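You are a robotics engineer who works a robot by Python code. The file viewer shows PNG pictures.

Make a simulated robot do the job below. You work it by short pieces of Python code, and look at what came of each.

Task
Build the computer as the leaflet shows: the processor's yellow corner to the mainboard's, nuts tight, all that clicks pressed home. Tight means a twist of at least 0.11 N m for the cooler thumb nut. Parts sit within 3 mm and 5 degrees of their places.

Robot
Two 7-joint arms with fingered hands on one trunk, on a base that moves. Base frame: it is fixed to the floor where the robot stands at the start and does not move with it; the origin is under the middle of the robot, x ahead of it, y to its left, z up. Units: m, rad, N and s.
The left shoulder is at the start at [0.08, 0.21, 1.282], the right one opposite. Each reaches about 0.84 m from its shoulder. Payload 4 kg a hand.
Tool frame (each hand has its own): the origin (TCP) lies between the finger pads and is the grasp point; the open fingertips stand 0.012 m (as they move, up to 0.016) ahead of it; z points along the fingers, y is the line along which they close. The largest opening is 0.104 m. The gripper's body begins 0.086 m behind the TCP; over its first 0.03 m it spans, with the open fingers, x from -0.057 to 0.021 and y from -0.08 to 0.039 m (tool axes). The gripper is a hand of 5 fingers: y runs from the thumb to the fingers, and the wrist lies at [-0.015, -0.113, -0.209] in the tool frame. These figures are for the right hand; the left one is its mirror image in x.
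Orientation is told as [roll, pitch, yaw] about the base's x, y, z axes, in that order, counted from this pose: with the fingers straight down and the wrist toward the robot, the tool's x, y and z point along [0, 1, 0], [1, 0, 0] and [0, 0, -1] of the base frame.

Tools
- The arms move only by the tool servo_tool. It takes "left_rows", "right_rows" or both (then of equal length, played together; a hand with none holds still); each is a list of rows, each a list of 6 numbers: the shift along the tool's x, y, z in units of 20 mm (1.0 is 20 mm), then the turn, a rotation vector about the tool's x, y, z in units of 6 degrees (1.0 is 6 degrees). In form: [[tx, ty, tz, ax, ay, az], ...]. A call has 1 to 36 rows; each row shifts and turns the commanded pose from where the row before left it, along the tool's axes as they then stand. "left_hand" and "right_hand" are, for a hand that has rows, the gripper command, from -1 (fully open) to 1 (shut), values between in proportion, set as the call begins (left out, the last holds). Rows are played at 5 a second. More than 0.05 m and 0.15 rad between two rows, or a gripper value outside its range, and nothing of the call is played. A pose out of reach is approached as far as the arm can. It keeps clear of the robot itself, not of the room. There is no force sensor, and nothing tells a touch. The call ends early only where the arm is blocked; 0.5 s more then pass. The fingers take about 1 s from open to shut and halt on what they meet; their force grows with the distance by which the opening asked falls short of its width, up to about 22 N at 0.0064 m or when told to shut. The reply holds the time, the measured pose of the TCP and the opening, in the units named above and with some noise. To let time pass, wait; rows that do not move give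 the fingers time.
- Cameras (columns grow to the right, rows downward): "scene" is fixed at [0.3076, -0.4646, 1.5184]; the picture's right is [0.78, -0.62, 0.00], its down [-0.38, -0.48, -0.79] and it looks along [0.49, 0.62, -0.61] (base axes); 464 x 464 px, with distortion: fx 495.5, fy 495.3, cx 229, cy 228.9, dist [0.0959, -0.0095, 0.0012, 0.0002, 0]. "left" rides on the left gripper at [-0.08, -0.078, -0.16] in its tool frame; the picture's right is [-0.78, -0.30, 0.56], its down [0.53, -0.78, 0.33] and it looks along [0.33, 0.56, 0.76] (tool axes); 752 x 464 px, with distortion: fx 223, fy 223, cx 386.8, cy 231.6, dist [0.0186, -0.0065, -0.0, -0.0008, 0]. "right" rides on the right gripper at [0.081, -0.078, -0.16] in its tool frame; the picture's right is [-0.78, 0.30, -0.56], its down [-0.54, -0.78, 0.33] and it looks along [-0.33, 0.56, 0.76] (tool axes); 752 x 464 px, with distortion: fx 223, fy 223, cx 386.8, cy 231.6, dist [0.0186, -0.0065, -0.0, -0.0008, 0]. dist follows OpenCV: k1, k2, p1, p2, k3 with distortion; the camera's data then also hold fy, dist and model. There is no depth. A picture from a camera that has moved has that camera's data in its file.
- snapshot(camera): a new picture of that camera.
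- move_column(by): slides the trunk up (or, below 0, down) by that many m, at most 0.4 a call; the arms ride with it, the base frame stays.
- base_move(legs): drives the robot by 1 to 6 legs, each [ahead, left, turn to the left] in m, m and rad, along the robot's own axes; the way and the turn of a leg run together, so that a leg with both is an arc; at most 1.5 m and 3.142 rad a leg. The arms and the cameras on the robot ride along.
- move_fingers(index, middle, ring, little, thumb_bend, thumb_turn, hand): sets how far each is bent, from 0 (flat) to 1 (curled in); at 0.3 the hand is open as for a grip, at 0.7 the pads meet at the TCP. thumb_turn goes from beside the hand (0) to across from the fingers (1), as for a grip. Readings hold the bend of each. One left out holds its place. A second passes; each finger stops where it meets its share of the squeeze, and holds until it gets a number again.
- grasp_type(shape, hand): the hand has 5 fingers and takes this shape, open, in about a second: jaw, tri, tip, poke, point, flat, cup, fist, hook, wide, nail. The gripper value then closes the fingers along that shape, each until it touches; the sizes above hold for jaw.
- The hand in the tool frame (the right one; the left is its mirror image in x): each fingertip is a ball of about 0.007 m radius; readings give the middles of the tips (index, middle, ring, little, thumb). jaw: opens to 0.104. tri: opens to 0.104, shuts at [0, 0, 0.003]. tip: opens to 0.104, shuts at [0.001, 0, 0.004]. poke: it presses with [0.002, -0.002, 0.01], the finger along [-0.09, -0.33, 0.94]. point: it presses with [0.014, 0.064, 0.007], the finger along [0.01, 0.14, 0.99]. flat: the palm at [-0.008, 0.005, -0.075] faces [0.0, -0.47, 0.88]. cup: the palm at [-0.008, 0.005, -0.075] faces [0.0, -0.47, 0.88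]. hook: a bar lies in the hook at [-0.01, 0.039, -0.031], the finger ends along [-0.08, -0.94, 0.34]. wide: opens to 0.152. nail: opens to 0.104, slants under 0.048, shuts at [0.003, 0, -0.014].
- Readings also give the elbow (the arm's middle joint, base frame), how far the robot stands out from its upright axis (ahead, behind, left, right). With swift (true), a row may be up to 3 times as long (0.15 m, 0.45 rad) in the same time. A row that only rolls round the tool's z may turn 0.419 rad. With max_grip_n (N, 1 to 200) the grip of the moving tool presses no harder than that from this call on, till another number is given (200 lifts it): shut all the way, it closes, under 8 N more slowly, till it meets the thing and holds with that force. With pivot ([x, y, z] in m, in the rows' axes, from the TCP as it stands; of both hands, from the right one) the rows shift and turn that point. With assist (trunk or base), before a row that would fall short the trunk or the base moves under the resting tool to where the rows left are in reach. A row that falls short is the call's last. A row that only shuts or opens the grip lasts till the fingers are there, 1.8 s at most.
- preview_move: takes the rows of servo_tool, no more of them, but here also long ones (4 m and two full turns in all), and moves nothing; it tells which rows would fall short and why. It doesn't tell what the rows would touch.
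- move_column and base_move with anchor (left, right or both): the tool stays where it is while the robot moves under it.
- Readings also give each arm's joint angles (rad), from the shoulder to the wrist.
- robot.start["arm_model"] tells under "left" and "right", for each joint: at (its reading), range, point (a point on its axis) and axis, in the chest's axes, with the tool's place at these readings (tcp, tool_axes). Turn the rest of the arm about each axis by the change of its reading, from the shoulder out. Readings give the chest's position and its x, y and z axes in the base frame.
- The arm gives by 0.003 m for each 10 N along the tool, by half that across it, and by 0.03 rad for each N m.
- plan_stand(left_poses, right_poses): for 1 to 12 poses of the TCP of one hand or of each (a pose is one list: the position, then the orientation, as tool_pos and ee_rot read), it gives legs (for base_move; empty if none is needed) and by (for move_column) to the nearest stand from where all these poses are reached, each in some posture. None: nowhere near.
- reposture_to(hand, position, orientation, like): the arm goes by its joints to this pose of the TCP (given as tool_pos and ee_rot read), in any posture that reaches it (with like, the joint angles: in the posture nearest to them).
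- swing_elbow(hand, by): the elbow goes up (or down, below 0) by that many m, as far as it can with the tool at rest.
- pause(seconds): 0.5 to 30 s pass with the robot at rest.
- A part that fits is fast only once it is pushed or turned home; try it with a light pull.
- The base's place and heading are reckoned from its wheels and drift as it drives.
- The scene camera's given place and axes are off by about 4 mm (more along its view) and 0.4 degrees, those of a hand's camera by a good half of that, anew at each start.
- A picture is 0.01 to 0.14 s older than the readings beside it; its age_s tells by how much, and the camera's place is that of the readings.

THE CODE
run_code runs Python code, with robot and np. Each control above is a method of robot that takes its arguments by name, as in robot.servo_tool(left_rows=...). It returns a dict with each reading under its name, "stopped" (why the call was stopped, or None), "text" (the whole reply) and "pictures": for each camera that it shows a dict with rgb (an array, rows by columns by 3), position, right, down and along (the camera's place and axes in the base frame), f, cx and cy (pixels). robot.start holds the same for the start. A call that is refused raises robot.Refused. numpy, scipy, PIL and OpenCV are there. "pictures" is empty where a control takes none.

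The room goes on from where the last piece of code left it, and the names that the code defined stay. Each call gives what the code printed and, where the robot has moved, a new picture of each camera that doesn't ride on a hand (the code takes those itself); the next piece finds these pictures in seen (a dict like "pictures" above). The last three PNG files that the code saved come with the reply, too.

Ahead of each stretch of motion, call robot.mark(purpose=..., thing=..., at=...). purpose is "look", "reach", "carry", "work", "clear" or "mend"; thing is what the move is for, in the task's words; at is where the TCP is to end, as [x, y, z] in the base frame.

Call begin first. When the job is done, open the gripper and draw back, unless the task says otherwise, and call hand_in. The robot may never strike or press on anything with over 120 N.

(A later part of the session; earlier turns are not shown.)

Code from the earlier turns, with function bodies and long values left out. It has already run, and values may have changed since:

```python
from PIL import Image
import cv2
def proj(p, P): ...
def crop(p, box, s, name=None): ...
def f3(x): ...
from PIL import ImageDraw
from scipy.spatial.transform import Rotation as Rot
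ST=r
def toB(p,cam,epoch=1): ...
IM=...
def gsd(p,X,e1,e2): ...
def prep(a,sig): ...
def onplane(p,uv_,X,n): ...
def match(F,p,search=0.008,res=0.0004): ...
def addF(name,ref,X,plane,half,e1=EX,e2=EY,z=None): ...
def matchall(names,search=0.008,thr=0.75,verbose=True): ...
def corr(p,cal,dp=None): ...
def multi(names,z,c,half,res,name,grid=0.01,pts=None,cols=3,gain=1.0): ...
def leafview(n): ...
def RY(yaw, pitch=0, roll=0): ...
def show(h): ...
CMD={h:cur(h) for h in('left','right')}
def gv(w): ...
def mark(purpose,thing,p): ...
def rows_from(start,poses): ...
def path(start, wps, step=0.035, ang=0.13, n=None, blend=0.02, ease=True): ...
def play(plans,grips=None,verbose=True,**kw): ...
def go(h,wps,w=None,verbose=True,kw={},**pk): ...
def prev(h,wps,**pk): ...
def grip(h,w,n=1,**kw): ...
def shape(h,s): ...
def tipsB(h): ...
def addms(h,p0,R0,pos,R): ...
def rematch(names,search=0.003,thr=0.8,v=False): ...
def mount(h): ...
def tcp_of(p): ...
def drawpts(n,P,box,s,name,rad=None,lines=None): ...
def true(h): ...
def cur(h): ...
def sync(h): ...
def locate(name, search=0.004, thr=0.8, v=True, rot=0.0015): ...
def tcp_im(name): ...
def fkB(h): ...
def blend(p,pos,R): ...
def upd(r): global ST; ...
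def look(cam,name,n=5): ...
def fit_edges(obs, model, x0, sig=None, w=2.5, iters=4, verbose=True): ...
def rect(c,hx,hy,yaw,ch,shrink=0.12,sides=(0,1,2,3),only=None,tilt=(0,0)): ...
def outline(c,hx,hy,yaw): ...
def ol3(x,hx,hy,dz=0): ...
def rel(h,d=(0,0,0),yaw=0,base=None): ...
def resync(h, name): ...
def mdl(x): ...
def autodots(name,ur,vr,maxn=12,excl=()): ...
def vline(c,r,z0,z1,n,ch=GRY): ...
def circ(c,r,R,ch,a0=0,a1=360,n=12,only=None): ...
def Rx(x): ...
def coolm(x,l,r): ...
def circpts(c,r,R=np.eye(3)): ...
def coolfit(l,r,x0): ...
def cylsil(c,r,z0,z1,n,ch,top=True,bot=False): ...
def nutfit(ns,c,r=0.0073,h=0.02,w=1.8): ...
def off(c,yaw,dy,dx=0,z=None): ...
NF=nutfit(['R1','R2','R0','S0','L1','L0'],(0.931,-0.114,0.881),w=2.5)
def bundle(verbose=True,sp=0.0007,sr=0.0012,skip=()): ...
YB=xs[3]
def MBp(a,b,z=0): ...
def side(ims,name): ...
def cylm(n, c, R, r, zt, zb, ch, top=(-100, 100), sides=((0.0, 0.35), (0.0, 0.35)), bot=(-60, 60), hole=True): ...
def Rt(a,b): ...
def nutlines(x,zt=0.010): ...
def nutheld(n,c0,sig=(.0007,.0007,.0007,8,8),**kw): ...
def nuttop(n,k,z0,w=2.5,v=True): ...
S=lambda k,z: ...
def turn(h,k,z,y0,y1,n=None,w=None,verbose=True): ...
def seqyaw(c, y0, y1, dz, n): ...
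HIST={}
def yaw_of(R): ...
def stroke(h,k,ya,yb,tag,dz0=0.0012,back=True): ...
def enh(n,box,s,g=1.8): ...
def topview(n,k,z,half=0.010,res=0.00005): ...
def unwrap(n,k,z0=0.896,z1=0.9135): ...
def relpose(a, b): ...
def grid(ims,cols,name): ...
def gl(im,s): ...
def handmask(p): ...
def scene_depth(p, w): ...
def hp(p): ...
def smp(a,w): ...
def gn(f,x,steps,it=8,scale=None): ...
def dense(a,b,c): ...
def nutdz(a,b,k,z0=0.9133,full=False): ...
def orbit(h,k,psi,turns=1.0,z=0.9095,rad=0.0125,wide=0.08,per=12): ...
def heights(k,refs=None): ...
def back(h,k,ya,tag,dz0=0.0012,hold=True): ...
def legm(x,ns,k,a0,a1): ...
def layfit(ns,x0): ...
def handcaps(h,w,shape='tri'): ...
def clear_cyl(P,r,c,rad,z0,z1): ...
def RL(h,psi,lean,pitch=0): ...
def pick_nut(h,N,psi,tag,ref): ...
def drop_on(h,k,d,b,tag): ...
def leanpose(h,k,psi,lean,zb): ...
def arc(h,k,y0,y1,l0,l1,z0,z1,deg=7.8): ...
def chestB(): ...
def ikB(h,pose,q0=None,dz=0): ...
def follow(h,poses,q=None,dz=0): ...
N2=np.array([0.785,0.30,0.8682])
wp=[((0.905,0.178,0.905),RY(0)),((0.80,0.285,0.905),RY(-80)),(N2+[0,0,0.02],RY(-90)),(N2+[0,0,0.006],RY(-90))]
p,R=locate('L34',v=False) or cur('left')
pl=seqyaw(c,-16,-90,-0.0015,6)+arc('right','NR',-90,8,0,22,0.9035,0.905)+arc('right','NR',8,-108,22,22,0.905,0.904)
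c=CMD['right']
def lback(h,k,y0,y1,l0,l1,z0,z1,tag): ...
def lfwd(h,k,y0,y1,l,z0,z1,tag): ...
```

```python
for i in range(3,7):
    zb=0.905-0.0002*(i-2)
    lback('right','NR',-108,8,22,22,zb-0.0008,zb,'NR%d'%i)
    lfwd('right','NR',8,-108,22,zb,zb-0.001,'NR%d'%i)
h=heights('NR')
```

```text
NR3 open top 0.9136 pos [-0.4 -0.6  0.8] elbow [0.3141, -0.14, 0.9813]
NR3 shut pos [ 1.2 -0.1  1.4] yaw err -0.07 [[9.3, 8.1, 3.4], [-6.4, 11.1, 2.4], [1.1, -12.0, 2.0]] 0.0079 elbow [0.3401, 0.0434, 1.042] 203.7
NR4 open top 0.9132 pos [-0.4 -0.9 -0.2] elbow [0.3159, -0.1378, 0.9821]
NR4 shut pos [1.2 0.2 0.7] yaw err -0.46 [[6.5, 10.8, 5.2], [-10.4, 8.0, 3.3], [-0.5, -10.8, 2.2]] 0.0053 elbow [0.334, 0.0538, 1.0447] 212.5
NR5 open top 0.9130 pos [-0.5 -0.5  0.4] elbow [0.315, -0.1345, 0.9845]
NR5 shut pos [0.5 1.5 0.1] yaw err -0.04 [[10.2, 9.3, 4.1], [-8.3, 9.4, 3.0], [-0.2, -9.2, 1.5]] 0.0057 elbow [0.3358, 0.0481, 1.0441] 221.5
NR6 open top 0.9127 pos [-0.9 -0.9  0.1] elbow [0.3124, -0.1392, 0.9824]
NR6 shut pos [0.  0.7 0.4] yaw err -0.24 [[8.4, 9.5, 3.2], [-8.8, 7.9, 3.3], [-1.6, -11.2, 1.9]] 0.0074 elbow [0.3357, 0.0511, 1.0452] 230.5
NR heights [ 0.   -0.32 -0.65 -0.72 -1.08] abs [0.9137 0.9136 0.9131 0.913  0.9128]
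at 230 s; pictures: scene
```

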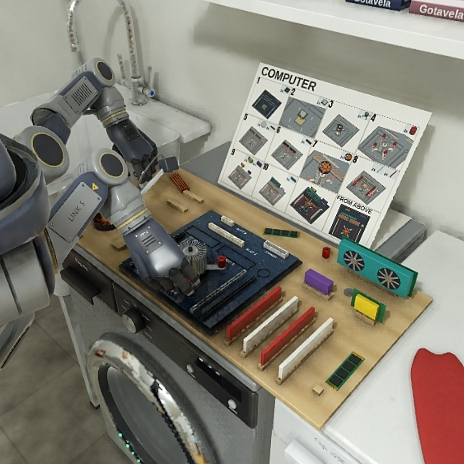

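```python
for i in range(7,12):
    zb=max(0.9036,0.905-0.0002*(i-2))
    lback('right','NR',-108,8,22,22,zb-0.0008,zb,'NR%d'%i)
    lfwd('right','NR',8,-108,22,zb,zb-0.001,'NR%d'%i)
h=heights('NR')
```

```text
NR7 open top 0.9125 pos [-0.7 -0.7 -0.1] elbow [0.3118, -0.1434, 0.9818]
NR7 shut pos [-0.4  2.2  0.6] yaw err 0.29 [[10.0, 10.5, 4.5], [-10.1, 7.2, 2.2], [-0.9, -9.5, 2.1]] 0.0084 elbow [0.3334, 0.0498, 1.0434] 239.7
NR8 open top 0.9122 pos [-0.9 -1.1 -0.3] elbow [0.3112, -0.1398, 0.9843]
NR8 shut pos [-0.3  1.3  0.7] yaw err -0.11 [[10.1, 9.6, 3.7], [-9.8, 7.4, 3.1], [-0.3, -11.3, 1.6]] 0.0056 elbow [0.3346, 0.0537, 1.0457] 248.3
NR9 open top 0.9119 pos [-0.9 -0.8 -0. ] elbow [0.3121, -0.1408, 0.9813]
NR9 shut pos [0.4 1.2 0.2] yaw err 0.03 [[10.1, 7.8, 4.0], [-9.9, 9.1, 2.2], [0.7, -11.0, 2.6]] 0.0052 elbow [0.3309, 0.0533, 1.0464] 257.2
NR10 open top 0.9120 pos [-1.7 -0.7  0. ] elbow [0.312, -0.1425, 0.9853]
NR10 shut pos [0.3 1.2 0. ] yaw err 0.07 [[9.7, 8.8, 3.9], [-8.4, 10.0, 2.9], [0.3, -11.1, 3.2]] 0.0057 elbow [0.3347, 0.0532, 1.0451] 266.3
NR11 open top 0.9115 pos [-1.9 -1.2  0.3] elbow [0.3114, -0.1437, 0.9792]
NR11 shut pos [-2.1  1.6  0. ] yaw err -0.02 [[7.9, 11.1, 3.7], [-9.1, 6.0, 2.6], [-1.8, -8.9, 0.7]] 0.0061 elbow [0.3336, 0.0515, 1.0467] 275.7
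NR heights [ 0.   -0.36 -0.71 -0.79 -1.14 -1.37 -1.52 -1.84 -2.13 -1.97] abs [0.9137 0.9136 0.9131 0.913  0.9128 0.9125 0.9122 0.9121 0.9119 0.9117]
at 276 s; pictures: scene
```

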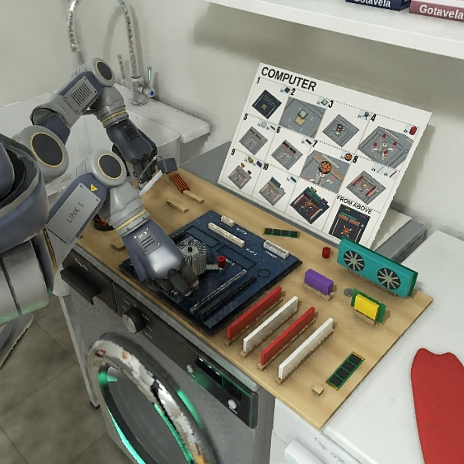

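```python
def vback(h,k,y0,y1,l0,tag,zb=0.9045):
    n=int(np.ceil(np.hypot(y1-y0,l0)/7.8))+1; wt=np.ones(n); wt[0]=wt[-1]=0.5; T=np.cumsum(wt)/wt.sum()
    pl=[leanpose(h,k,y0+(y1-y0)*t,l0*min(1,(1-t)*1.6),0.9028+(zb-0.9028)*min(1,3*t)) for t in T]
    play({h:[CMD[h]]+pl},{h:gv(0.022)},verbose=False)
    n=tag+'a'; look(h,n,8); p,R=locate(n,v=False); HIST.setdefault(k,[]).append(n); print(tag,'open top %.4f'%nuttop(n,k,0.912,v=False),'pos',np.round((p-CMD[h][0])*1e3,1))
HIST['NRlean']=HIST.pop('NR')
vback('right','NR',-108,-14,22,'NR12')
stroke('right','NR',-14,-92,'NR12',back=False)
stroke('right','NR',-14,-92,'NR13')
```

```text
NR12 open top 0.9116 pos [-2.3 -0.1  0.4]
NR12 shut  pos [-0.5  0.1  0.1] yaw err -0.40 [[8.6, 7.9, 4.4], [-10.5, 5.4, 2.1], [-8.7, -6.0, 0.4]] 0.0041 282.7
NR13 open  top 0.91149 pos [-2.7 -0.6 -0.5] yaw err -0.19
NR13 shut  pos [-3.7  0.3 -0.9] yaw err -0.38 [[7.0, 11.0, 3.5], [-9.8, 1.3, 0.4], [-5.6, -5.3, 1.0]] 0.0062 288.5
at 288 s; pictures: scene
```

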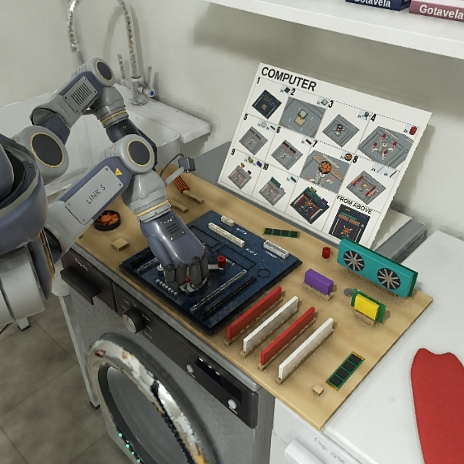

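```python
def rs_pos(h,name):
    p,R=tcp_im(name); c=IM[name]['cmd'][h][0]; CMD[h]=(CMD[h][0]+(p-c),CMD[h][1]); IM[name]['cmd']=dict(IM[name]['cmd']); IM[name]['cmd'][h]=(p,IM[name]['cmd'][h][1]); print('resync',np.round((p-c)*1e3,1))
def gauge(h,tag):
    look(h,tag,5); p,R=locate(tag,v=False); e=np.degrees(Rot.from_matrix(R@CMD[h][1].T).as_rotvec())
    print(tag,'psi %.0f'%yaw_of(CMD[h][1]),'pos(tool)',np.round(R.T@(p-CMD[h][0])*1e3,1),'rot err',np.round(e,2),np.round(np.array(ST[h+'_fingertips'])[[0,1,4]]*1e3,1).tolist(),ST[h+'_gripper_width'])
rs_pos('right','NR13a')
play({'right':[CMD['right']]+path(CMD['right'],[(S('NR',0.9075),RY(-20))],ang=0.14,ease=False)+[(S('NR',0.9075),RY(-24)),(S('NR',0.9075),RY(-30))]},{'right':gv(0.022)},verbose=False)
gauge('right','g0')
grip('right',0.0,verbose=False); gauge('right','g1')
for i in range(4):
    play({'right':[rel('right',yaw=-5),rel('right',yaw=-10)]},verbose=False); gauge('right','g%d'%(i+2))
grip('right',0.022,verbose=False); gauge('right','g6')
grid([gl(enh('g%d'%i,(355,230,415,305),7,2.2),7) for i in range(7)],4,'a.png')
```

```text
resync [-2.7 -0.6 -0.5]
g0 psi -30 pos(tool) [ 0.7  0.7 -0.6] rot err [-0.24 -0.18 -0.28] [[8.1, 18.2, 4.4], [-7.0, 17.6, 3.2], [-0.1, -19.3, 3.0]] 0.0229
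g1 psi -30 pos(tool) [-0.1  0.6  0.1] rot err [-0.18 -0.01 -0.2 ] [[8.6, 9.2, 3.5], [-9.0, 8.8, 2.9], [-0.4, -14.3, 2.8]] 0.0086
g2 psi -40 pos(tool) [-0.1  0.6  0.4] rot err [-0.01 -0.3  -0.08] [[10.2, 8.6, 3.2], [-10.2, 7.1, 3.2], [-1.0, -12.9, 1.8]] 0.0059
g3 psi -50 pos(tool) [-0.8 -0.5  0.5] rot err [-0.14  0.01  0.13] [[11.2, 7.1, 3.4], [-11.2, 2.1, 1.1], [-1.6, -10.7, 1.6]] 0.0042
g4 psi -60 pos(tool) [ 0.  -0.5  0.6] rot err [0.1  0.23 0.4 ] [[10.3, 6.0, 3.3], [-11.2, 2.1, 1.1], [-4.5, -11.1, 1.7]] 0.0045
g5 psi -70 pos(tool) [ 0.2 -1.3  0.9] rot err [0.03 0.15 0.31] [[10.3, 6.0, 3.3], [-11.0, 3.0, 0.6], [-6.4, -9.3, 1.0]] 0.0044
g6 psi -70 pos(tool) [0.4 1.5 0.3] rot err [-0.15  0.17 -0.02] [[8.9, 18.2, 4.5], [-9.1, 17.1, 4.2], [0.1, -19.0, 3.0]] 0.0218
at 299 s; pictures: scene, a.png
```

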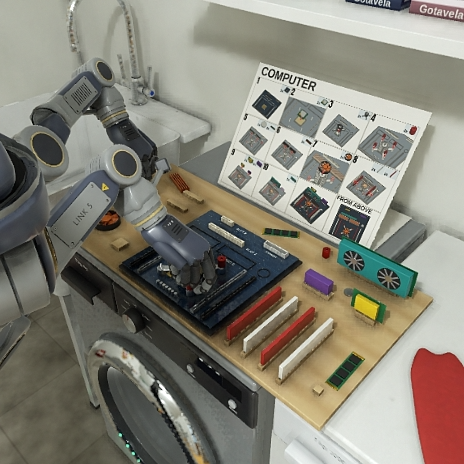

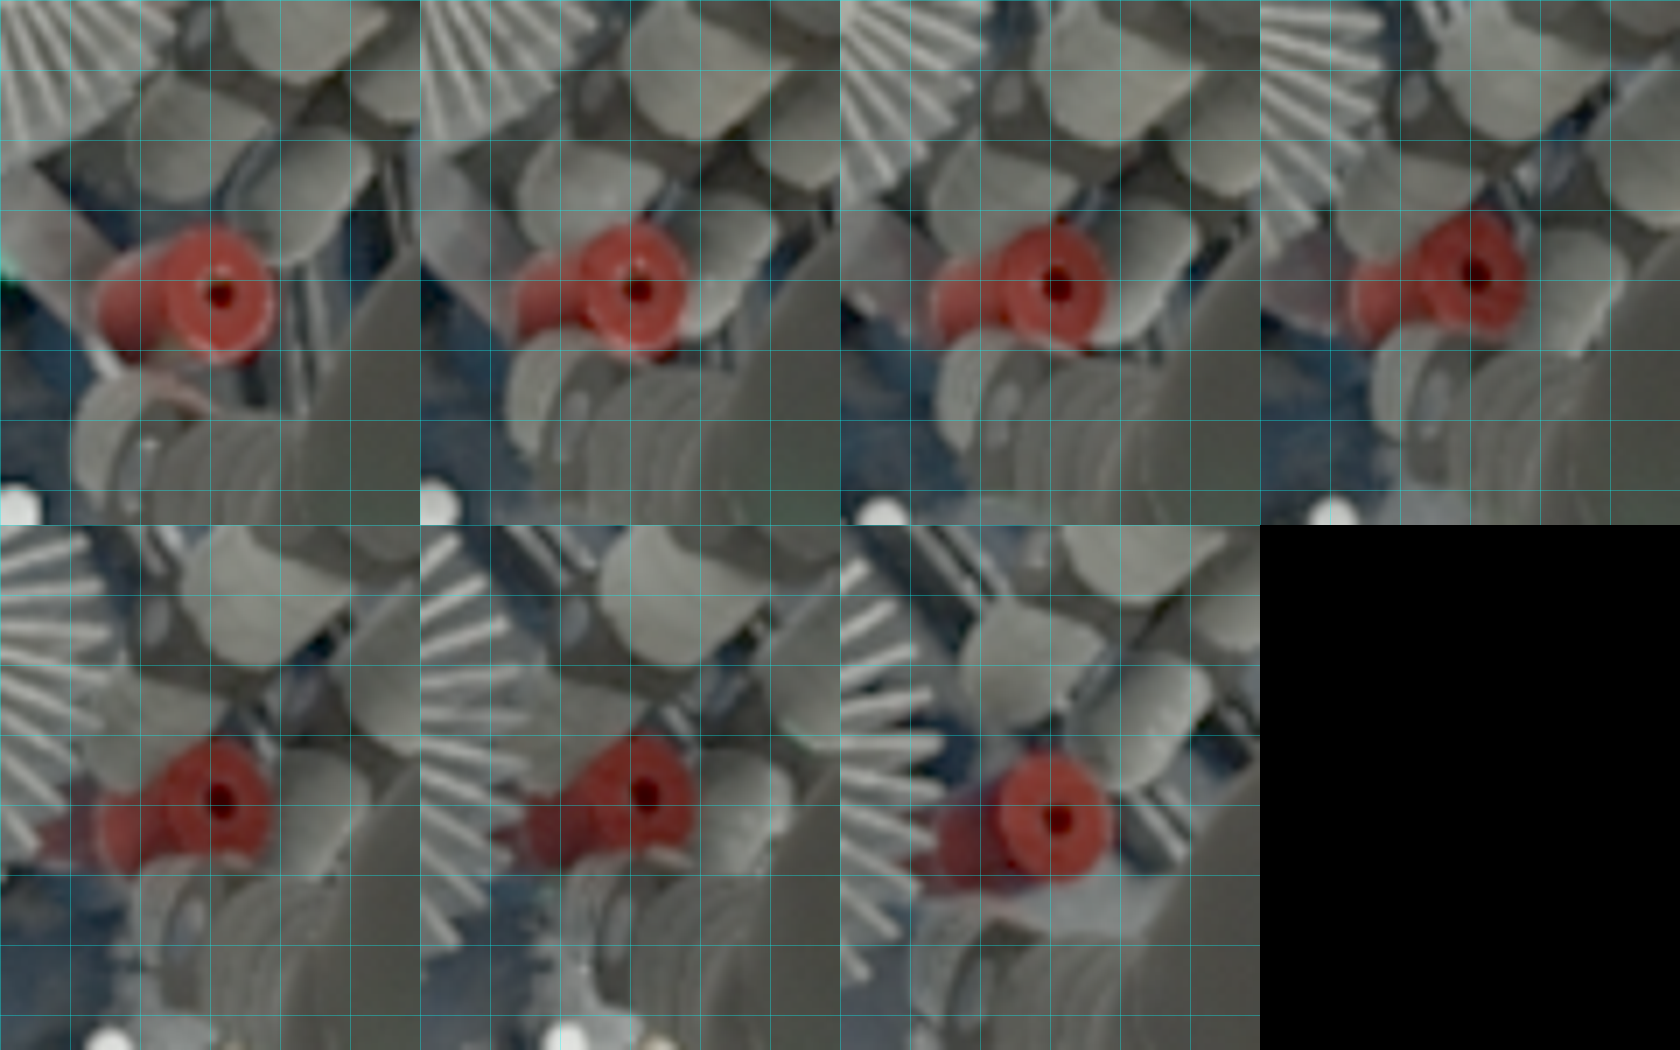

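```python
def vortho(n,u,vr,zr,res,grid=0.01):
    p=IM[n]; vs=np.arange(vr[1],vr[0],-res); zs=np.arange(zr[1],zr[0],-res); Z,Vv=np.meshgrid(zs,vs,indexing='ij')
    uu=u+(Vv-np.mean(vr))*np.tan(np.radians(-YB))
    w=proj(p,np.stack([uu.ravel(),Vv.ravel(),Z.ravel()],1)).reshape(len(zs),len(vs),2).astype(np.float32)
    a=cv2.remap(p['rgb'].astype(np.float32),w[...,0],w[...,1],cv2.INTER_CUBIC); im=Image.fromarray((255*(np.clip(a,0,255)/255)**(1/1.3)).astype(np.uint8)); d=ImageDraw.Draw(im,'RGBA')
    for g in np.arange(np.ceil(zr[0]/grid)*grid,zr[1],grid): y=(zr[1]-g)/res; d.line([(0,y),(im.width,y)],fill=(0,255,255,70)); d.text((2,y+1),'%.3f'%g,fill=(255,255,0,255))
    for g in np.arange(np.ceil(vr[0]/grid)*grid,vr[1],grid): x=(vr[1]-g)/res; d.line([(x,0),(x,im.height)],fill=(0,255,255,70)); d.text((x+2,2),'%.2f'%g,fill=(255,255,0,255))
    d.text((im.width-90,im.height-14),'%s u=%.4f'%(n,u),fill=(255,255,255)); return im
grid([vortho(n,0.9095,(-0.32,-0.11),(0.85,0.96),0.00025) for n in('R30','R32','S0','R18','R0','L35')],2,'a.png')
multi(['R30','S0','R18','R32'],0.934,(0.925,-0.21),(0.04,0.11),0.00025,'b.png',cols=2,gain=1.3)
NF=nutfit(['R30','R32','R26','R1','R2','R0','S0','L12'],NF[:3],h=0.017)
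```

```text
fit [ 0.93   -0.1148  0.8807  0.0071  0.0169] sd [0.0002 0.0001 0.0002 0.0001 0.0002] n 178 rms 0.1872
at 299 s; pictures: a.png, b.png
```

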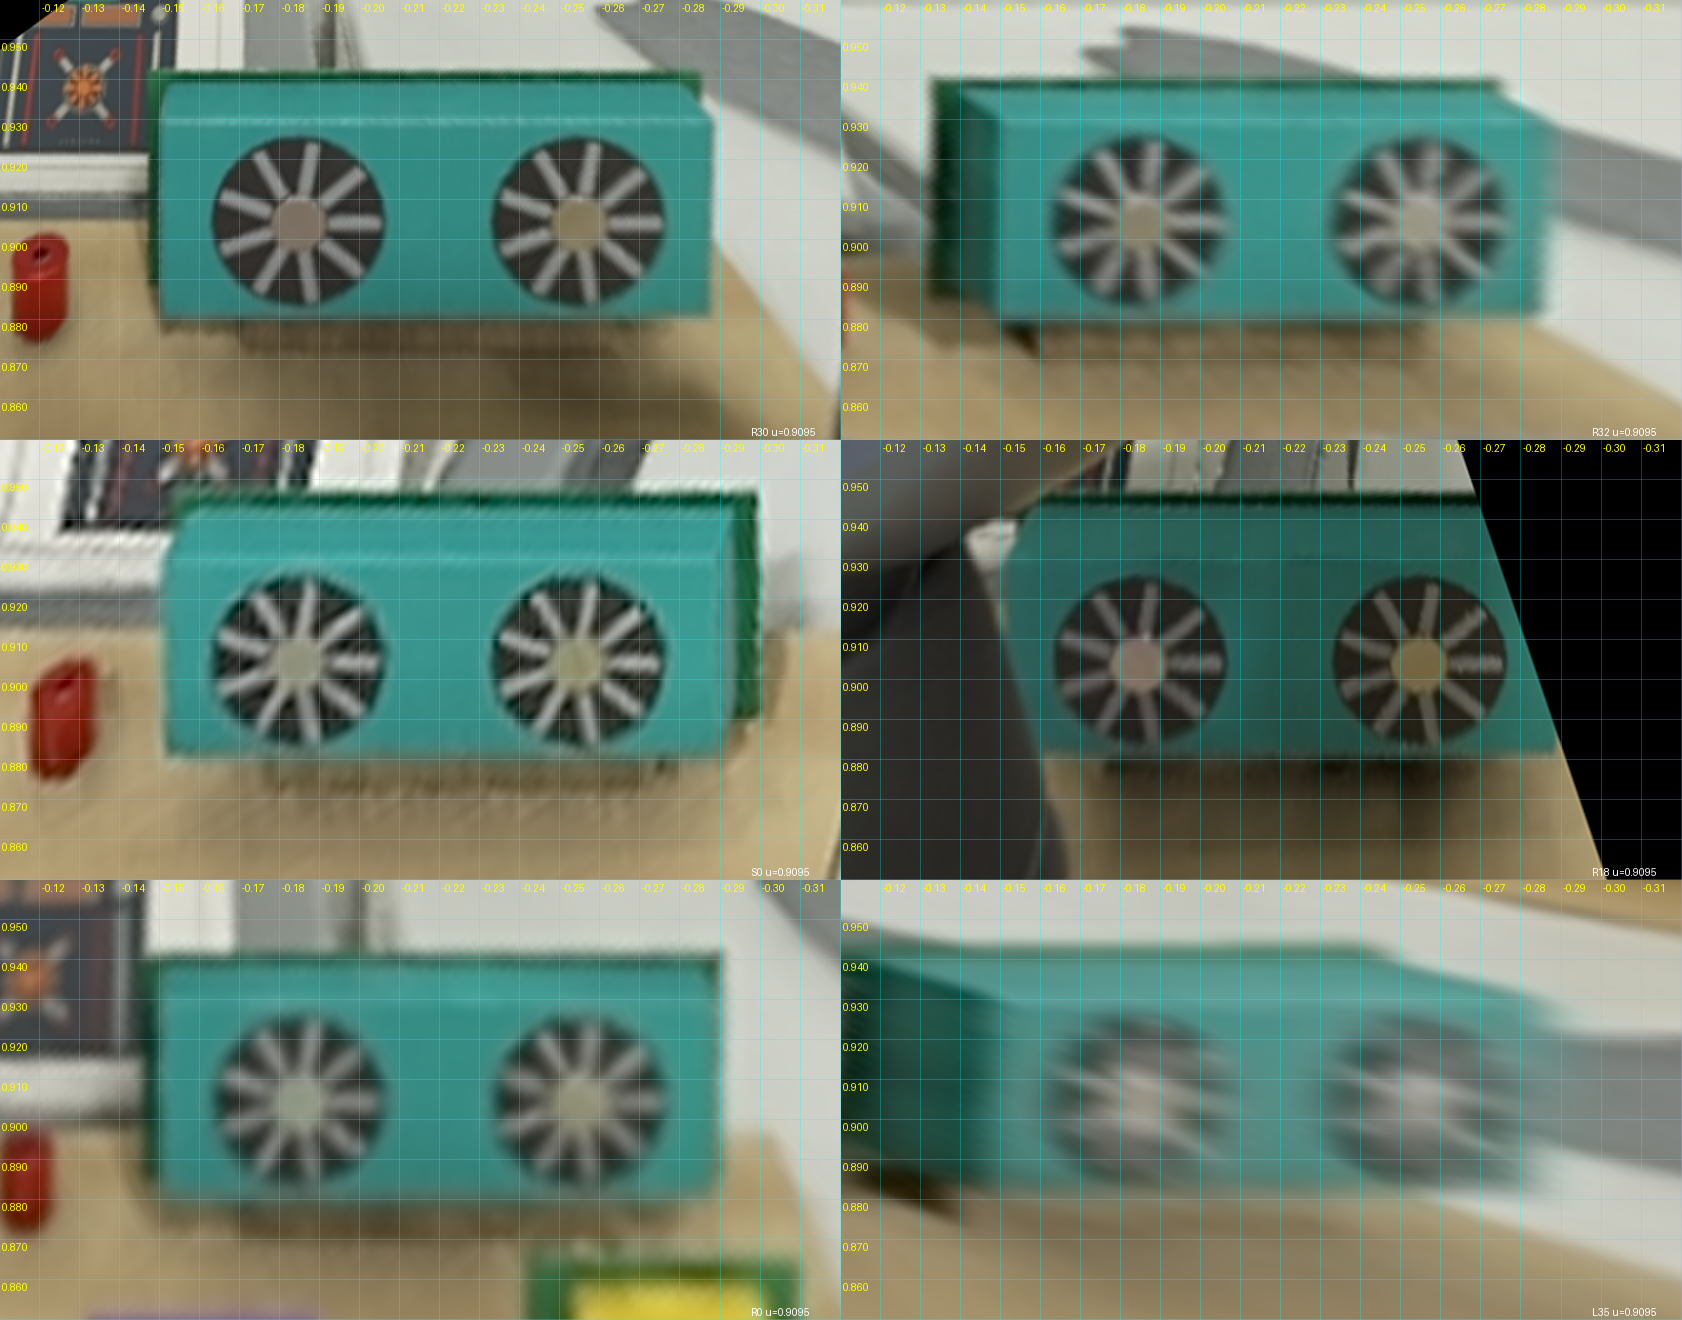

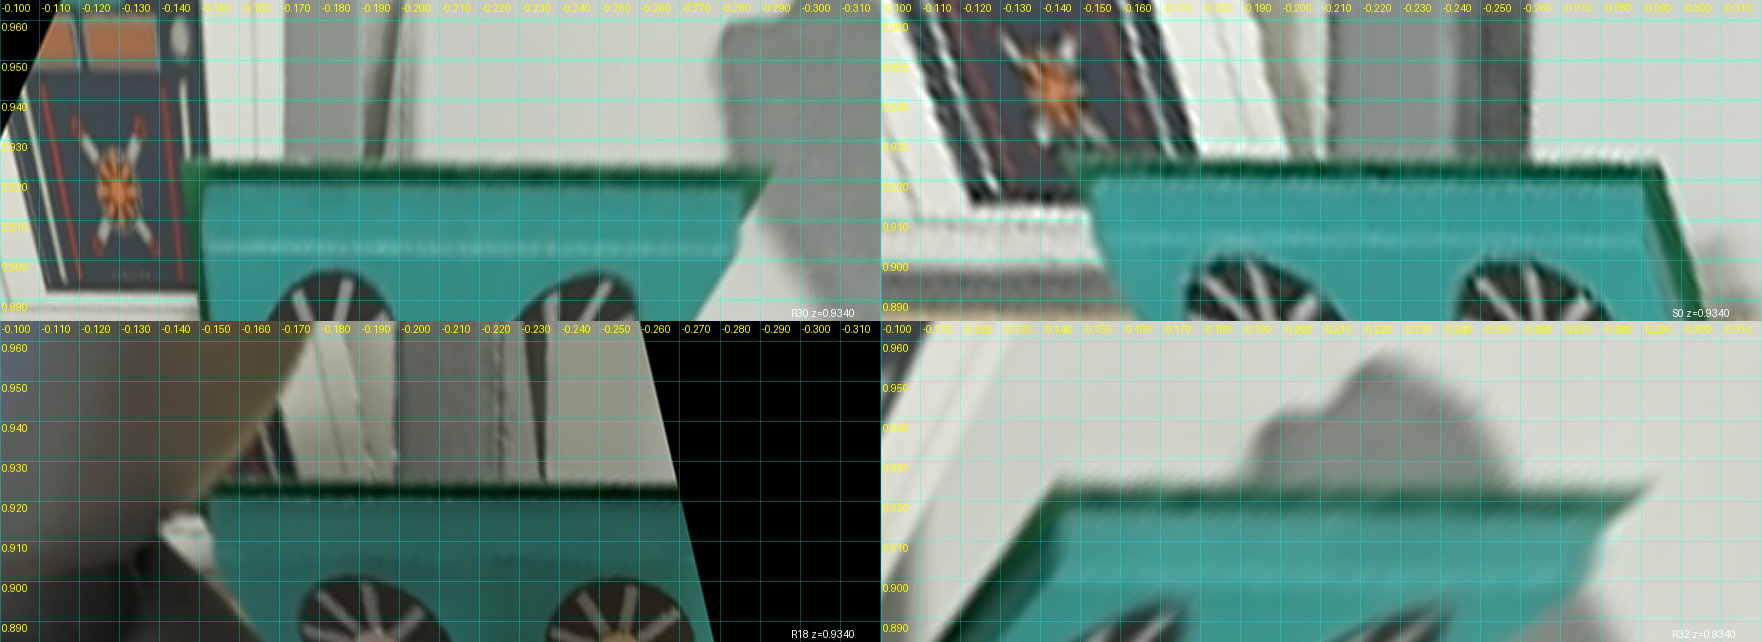

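```python
def drawcaps(n,h,pose,w,shp,box,s):
    C=handcaps(h,w,shp); P=pose[0]+C[:,:3]@pose[1].T; p=dict(IM[n]); im=enh(n,box,s,1.5); d=ImageDraw.Draw(im,'RGBA')
    W=(proj(p,P)-box[:2]+0.5)*s-0.5
    for i,(X,w_,r) in enumerate(zip(P,W,C[:,3])):
        if i%6 in(0,5): rr=r*p['f']/((X-p['position'])@p['along'])*s; d.ellipse([w_[0]-rr,w_[1]-rr,w_[0]+rr,w_[1]+rr],outline=(255,0,255,200))
    return im
look('scene','S40')
side([drawcaps('S40','right',tcp_im('g6'),0.022,'tri',(130,210,230,310),8),drawcaps('S40','left',tcp_im('L35'),0.03,'tip',(95,110,185,210),8)],'a.png')
def clear_box(P,r,lo,hi):
    d=np.maximum(np.maximum(np.array(lo)-P,P-np.array(hi)),0); return (np.linalg.norm(d,axis=1)-r).min()
GP=([0.909,-0.295,0.86],[0.927,-0.1445,0.933])
for psi in range(-40,91,10):
    o=[]
    for lean,pitch in ((0,0),(-8,0)):
        R=RL('right',psi,lean); p=np.r_[NF[:2],0.8715]-R[:,2]*0.0035; C=handcaps('right',0.024); P=p+C[:,:3]@R.T
        o.append((round(clear_box(P,C[:,3],*GP)*1e3,1),follow('right',[(p,R)],robot.start['right_joint angles'])[0],follow('right',[(p,R)],robot.start['right_joint angles'],dz=-0.1)[0]))
    print(psi,o)
print(ST['chest position'])
```

```text
-40 [(np.float64(-9.8), '.', '.'), (np.float64(-9.8), '.', '.')]
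-30 [(np.float64(-9.8), '.', '.'), (np.float64(-9.3), '.', '.')]
-20 [(np.float64(-9.1), '.', '.'), (np.float64(-9.0), '.', '.')]
-10 [(np.float64(-8.7), '.', '.'), (np.float64(-8.7), '.', '.')]
0 [(np.float64(-8.5), '.', '.'), (np.float64(-8.5), '.', '.')]
10 [(np.float64(-4.4), '.', '.'), (np.float64(-4.8), '.', '.')]
20 [(np.float64(-0.5), '.', '.'), (np.float64(0.8), '.', '.')]
30 [(np.float64(4.1), '.', '.'), (np.float64(4.7), '.', '.')]
40 [(np.float64(-1.4), '.', '.'), (np.float64(2.8), '.', '.')]
50 [(np.float64(-7.8), '.', '.'), (np.float64(-3.3), '.', '.')]
60 [(np.float64(-12.3), 'X', '.'), (np.float64(-9.4), '.', '.')]
70 [(np.float64(-14.2), 'X', 'X'), (np.float64(-12.2), 'X', '.')]
80 [(np.float64(-14.2), 'X', 'X'), (np.float64(-14.2), 'X', '.')]
90 [(np.float64(-11.2), 'X', 'X'), (np.float64(-14.2), 'X', 'X')]
[0.2283, 0.0643, 1.2812]
at 299 s; pictures: a.png
```

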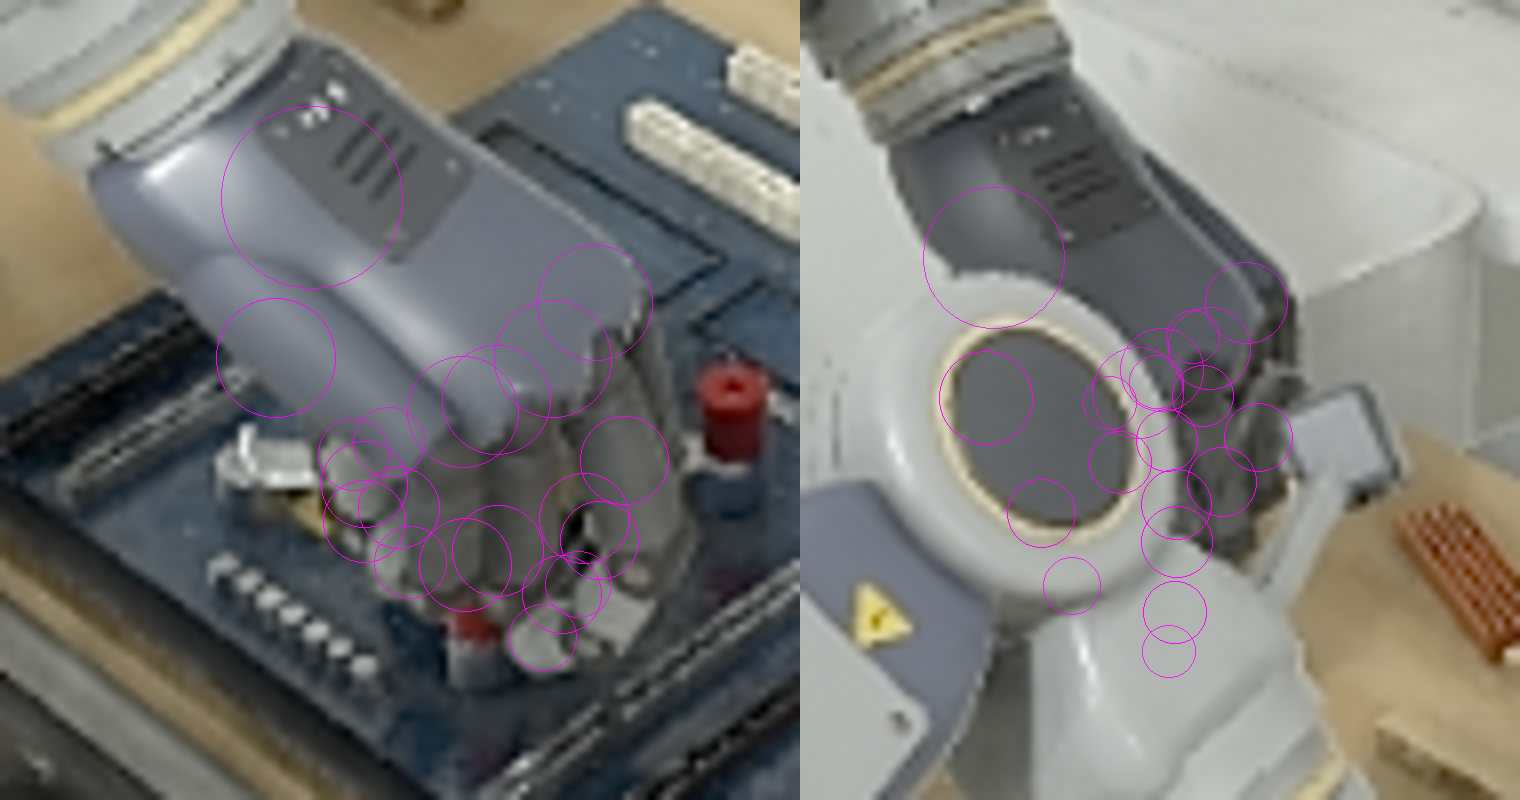

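```python
print(list(IM.keys()))
look('scene','S60'); look('left','L60'); look('right','R60')
crop(IM['S60'],(0,0,464,464),2,'a.png'); crop(IM['L60'],(0,0,752,464),1.6,'b.png'); crop(IM['R60'],(0,0,752,464),1.6,'c.png')
```

```text
['S0', 'L0', 'R0', 'S1', 'L1', 'R1', 'L2', 'R2', 'S2', 'L3', 'S3', 'L4', 'S4', 'L5', 'S5', 'L6', 'R6', 'S6', 'L7', 'R7', 'L8', 'R8', 'L9', 'L10', 'R10', 'S10', 'L11', 'L12', 'R12', 'L13', 'R13', 'L14', 'R14', 'L15', 'R15', 'L16', 'L17', 'L18', 'R18', 'S18', 'R19', 'R20', 'R21', 'R22', 'L22', 'S22', 'R23', 'R24', 'R25', 'R26', 'FR2a', 'FR2b', 'FR3a', 'FR3b', 'FR4a', 'FR4b', 'FR5a', 'FR5b', 'FR5c', 'FR5d', 'FR6a', 'FR6b', 'FR7a', 'FR7b', 'FR8a', 'FR8b', 'FRo', 'FR9a', 'FR9b', 'FR10a', 'FR10b', 'FR11a', 'FR11b', 'FR11c', 'FR11d', 'FR12a', 'FR12b', 'FR13a', 'FR13b', 'FR14a', 'FR14b', 'FR15a', 'FR15b', 'FR16a', 'FR16b', 'FR17a', 'S30', 'FR17b', 'FR18a', 'R30', 'R31', 'R32', 'R33', 'L30', 'L31', 'L32', 'L33', 'L34', 'L35', 'NR2a', 'NR2b', 'NR3a', 'NR3b', 'NR4a', 'NR4b', 'NR5a', 'NR5b', 'NR6a', 'NR6b', 'NR7a', 'NR7b', 'NR8a', 'NR8b', 'NR9a', 'NR9b', 'NR10a', 'NR10b', 'NR11a', 'NR11b', 'NR12a', 'NR12b', 'NR13a', 'NR13b', 'g0', 'g1', 'g2', 'g3', 'g4', 'g5', 'g6', 'S40']
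Traceback (most recent call last):
  File "code85", line 3, in <module>
    crop(IM['S60'],(0,0,464,464),2,'a.png'); crop(IM['L60'],(0,0,752,464),1.6,'b.png'); crop(IM['R60'],(0,0,752,464),1.6,'c.png')
                                             ~~~~^^^^^^^^^^^^^^^^^^^^^^^^^^^^^^^^^^^^^
  File "code2", line 38, in crop
    im=Image.fromarray(a).resize(((x1-x0)*s,(y1-y0)*s),Image.BICUBIC)
TypeError: 'float' object cannot be interpreted as an integer
at 299 s; pictures: a.png
```

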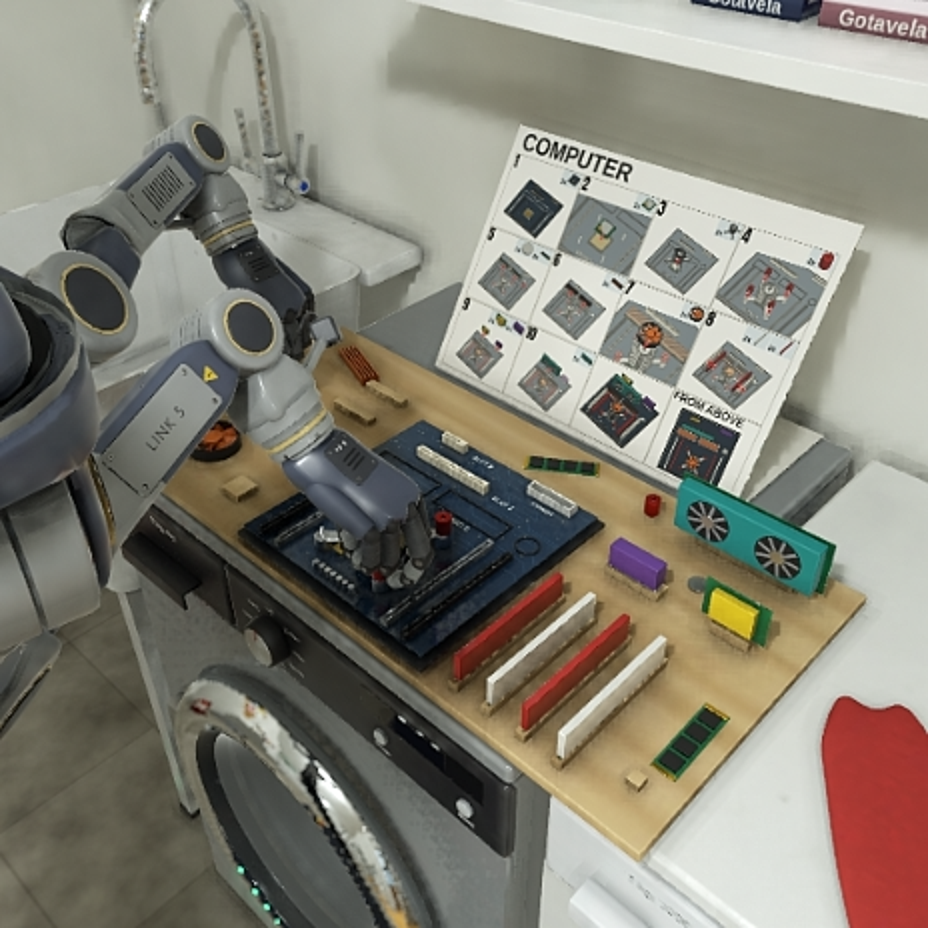

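```python
crop(IM['L60'],(0,0,752,464),2,'b.png'); crop(IM['R60'],(0,0,752,464),2,'c.png')
```

```text
at 299 s; pictures: b.png, c.png
```

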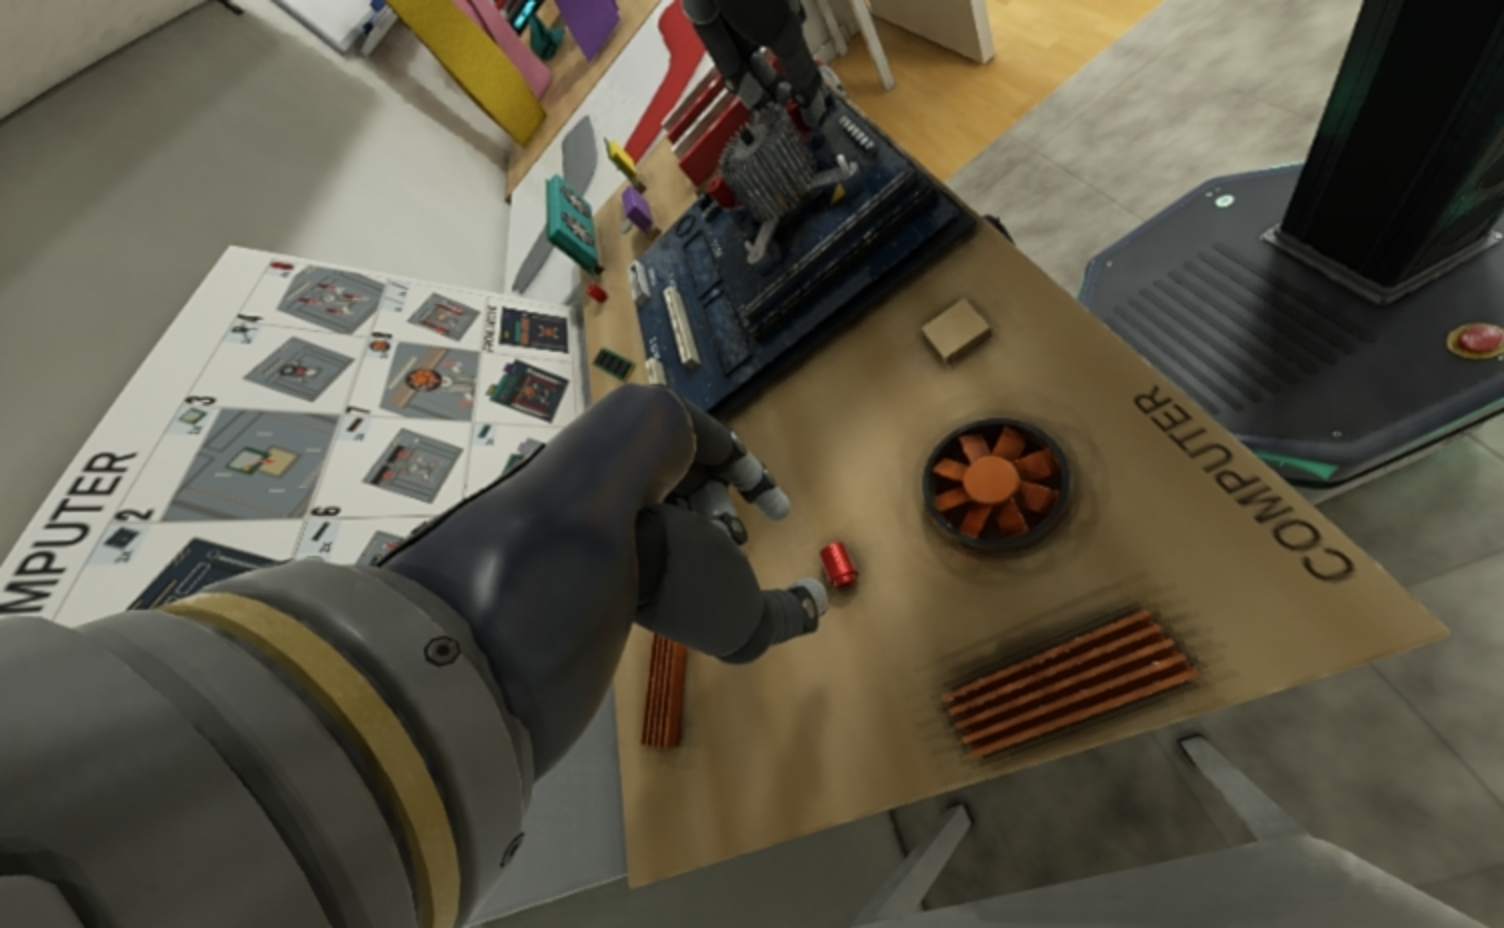

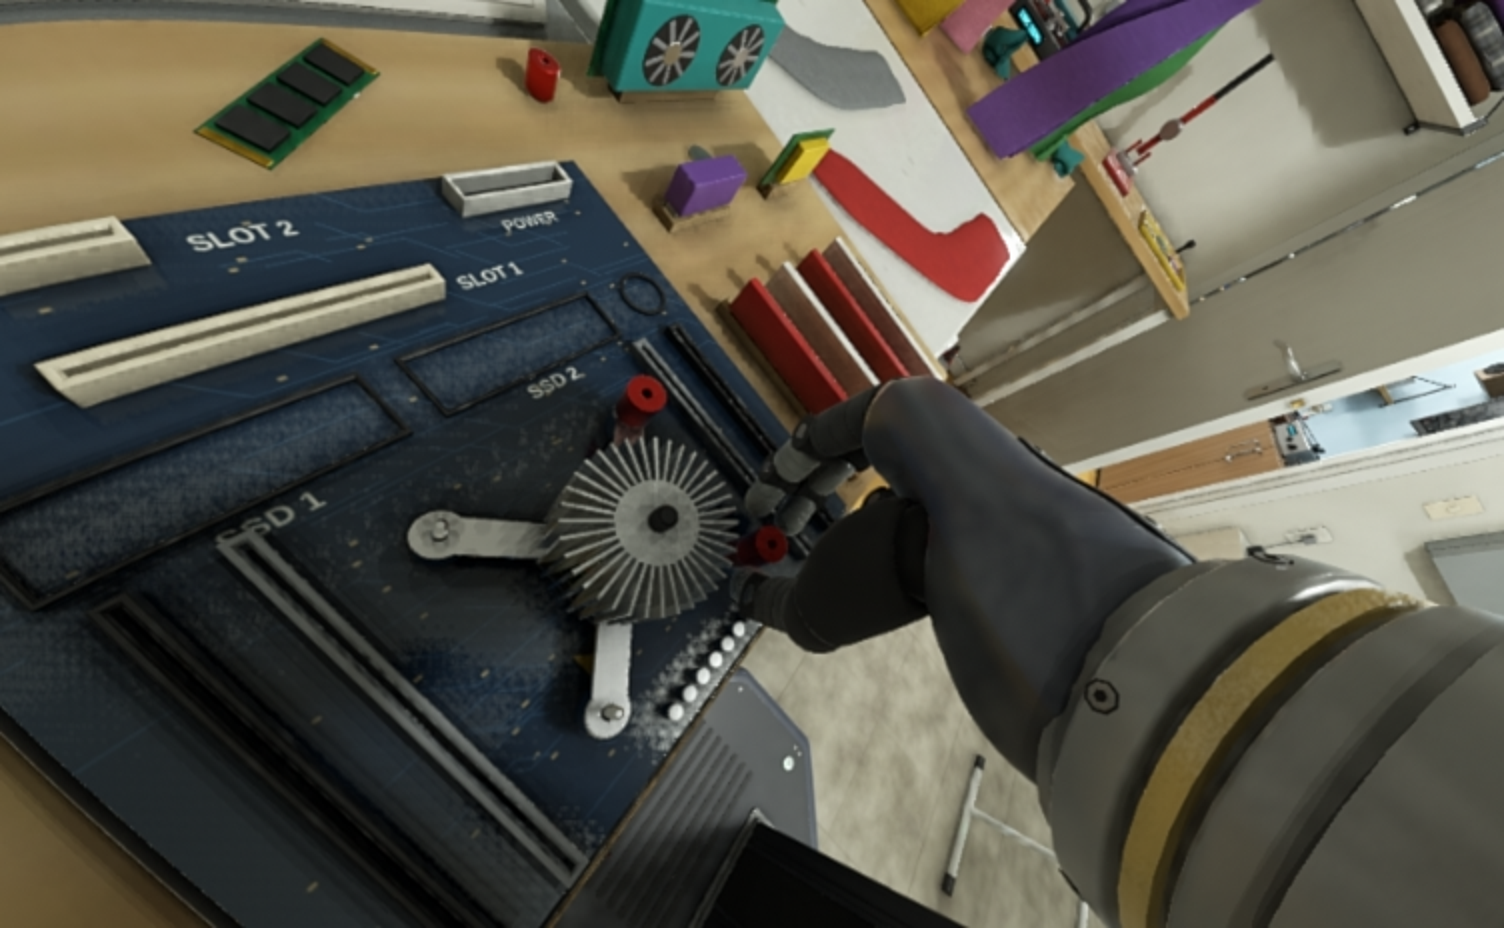

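```python
print(NF,N2,ST['right_bend'],ST['right_fingertips'])
locate('R60'); rs_pos('right','R60')
wps=[(S('NR',0.96),RY(-70)),((0.80,-0.055,0.985),RY(-15)),((NF[0]-0.004,NF[1]+0.003,0.955),RY(30)),((NF[0],NF[1],0.925),RY(30))]
r=prev('right',wps)
```

```text
[ 0.9299972  -0.11483254  0.88070482  0.00713953  0.01687651] [0.785  0.3    0.8682] [0.61, 0.62, 0.95, 0.97, 0.62, 1.0] [[0.0089, 0.0182, 0.0045], [-0.0091, 0.0171, 0.0042], [-0.0245, -0.0072, -0.0557], [-0.0369, -0.0079, -0.0625], [0.0001, -0.019, 0.003]]
R60  ssd2(0.93 -1.2 -0.3) slot1(0.94 -1.0 -0.5) slot2(0.90 -1.3 -0.3) power(0.93 -0.8 -0.9) ssd1(0.96 -1.7 -0.0) ssdFa(0.89 -1.7 0.7) ssdFb(0.90 -0.3 -1.4) d0(0.83 -1.4 -0.2) d2(0.84 -1.4 -0.1) d3(0.92 -1.4 -0.0) d4(0.94 -1.2 -0.1) d5(0.88 -1.4 -0.4) d9(0.92 -0.9 0.0) d11(0.97 -1.1 -0.3) d12(0.84 -1.9 -0.0) d13(0.92 -1.2 -0.4) d15(0.90 -1.4 0.1) gfan2(0.82 -0.2 -2.8)
R60 19 dp [ 1.4 -0.3 -0.3  2.1  0.2  0.6] rms 0.2721
resync [ 0.9 -1.3 -0.3]
every row is in reach
right fingertips at the last pose, as now bent (base frame): [[0.944, 0.033, 0.922], [0.955, 0.019, 0.922], [0.945, -0.009, 0.982], [0.952, -0.019, 0.989], [0.921, 0.003, 0.923]]
at 299 s; pictures: scene
```

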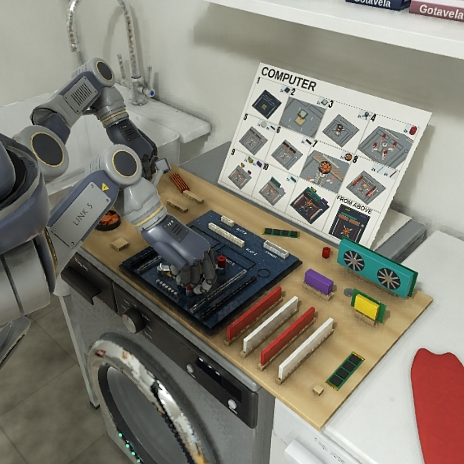

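```python
mark('reach','thumb nut',(NF[0],NF[1],0.875))
go('right',wps)
look('right','R61',6); look('scene','S61'); print(locate('R61'))
x=nutfit(['R61','R60'],NF[:3]); 
c=proj(IM['R61'],np.r_[NF[:2],0.89])[0].astype(int); box=(c[0]-130,c[1]-110,c[0]+130,c[1]+90)
side([enh('R61',box,4,1.4),enh('S61',(270,170,430,330),5,1.2)],'a.png')
```

```text
right pos [ 0.9285 -0.1149  0.9258] rpy [-0.21  0.23 29.63] w 0.0218 cmd-meas [ 1.5  0.  -0.8] [ 0.3  -0.1   0.37] t 303.7
R61  slot1(0.95 0.7 -0.1) slot2(0.95 0.5 -0.0) power(0.90 0.6 -0.2) ssdFa(0.93 0.2 0.3) ssdFb(0.94 0.4 -0.4) lf01(0.95 0.2 -0.3) lf02(0.95 0.1 0.0) lf12(0.94 -0.1 -0.4) lf23(0.95 -0.4 -0.1) d9(0.86 0.6 0.1) d10(0.92 1.2 -0.2) d11(0.96 0.6 -0.1) d12(0.87 0.3 0.0) d13(0.90 0.4 -0.1) a46(0.88 0.6 0.1) a47(0.97 0.5 -0.0) a48(0.97 0.7 0.0) a49(0.85 0.6 0.2) gfan1(0.87 0.3 0.7)
R61 20 dp [-0.7  0.2  0.3 -1.2 -0.5  0.2] rms 0.187
(array([ 0.92787198, -0.11483804,  0.92615535]), array([[-0.49454666,  0.86915025, -0.00119749],
       [ 0.86913671,  0.4945301 , -0.00643072],
       [-0.00499707, -0.00422107, -0.99997861]]))
fit [ 0.9299 -0.115   0.8809  0.0072  0.0176] sd [0.0001 0.0001 0.0002 0.0001 0.0002] n 57 rms 0.1732
at 304 s; pictures: scene, a.png
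```

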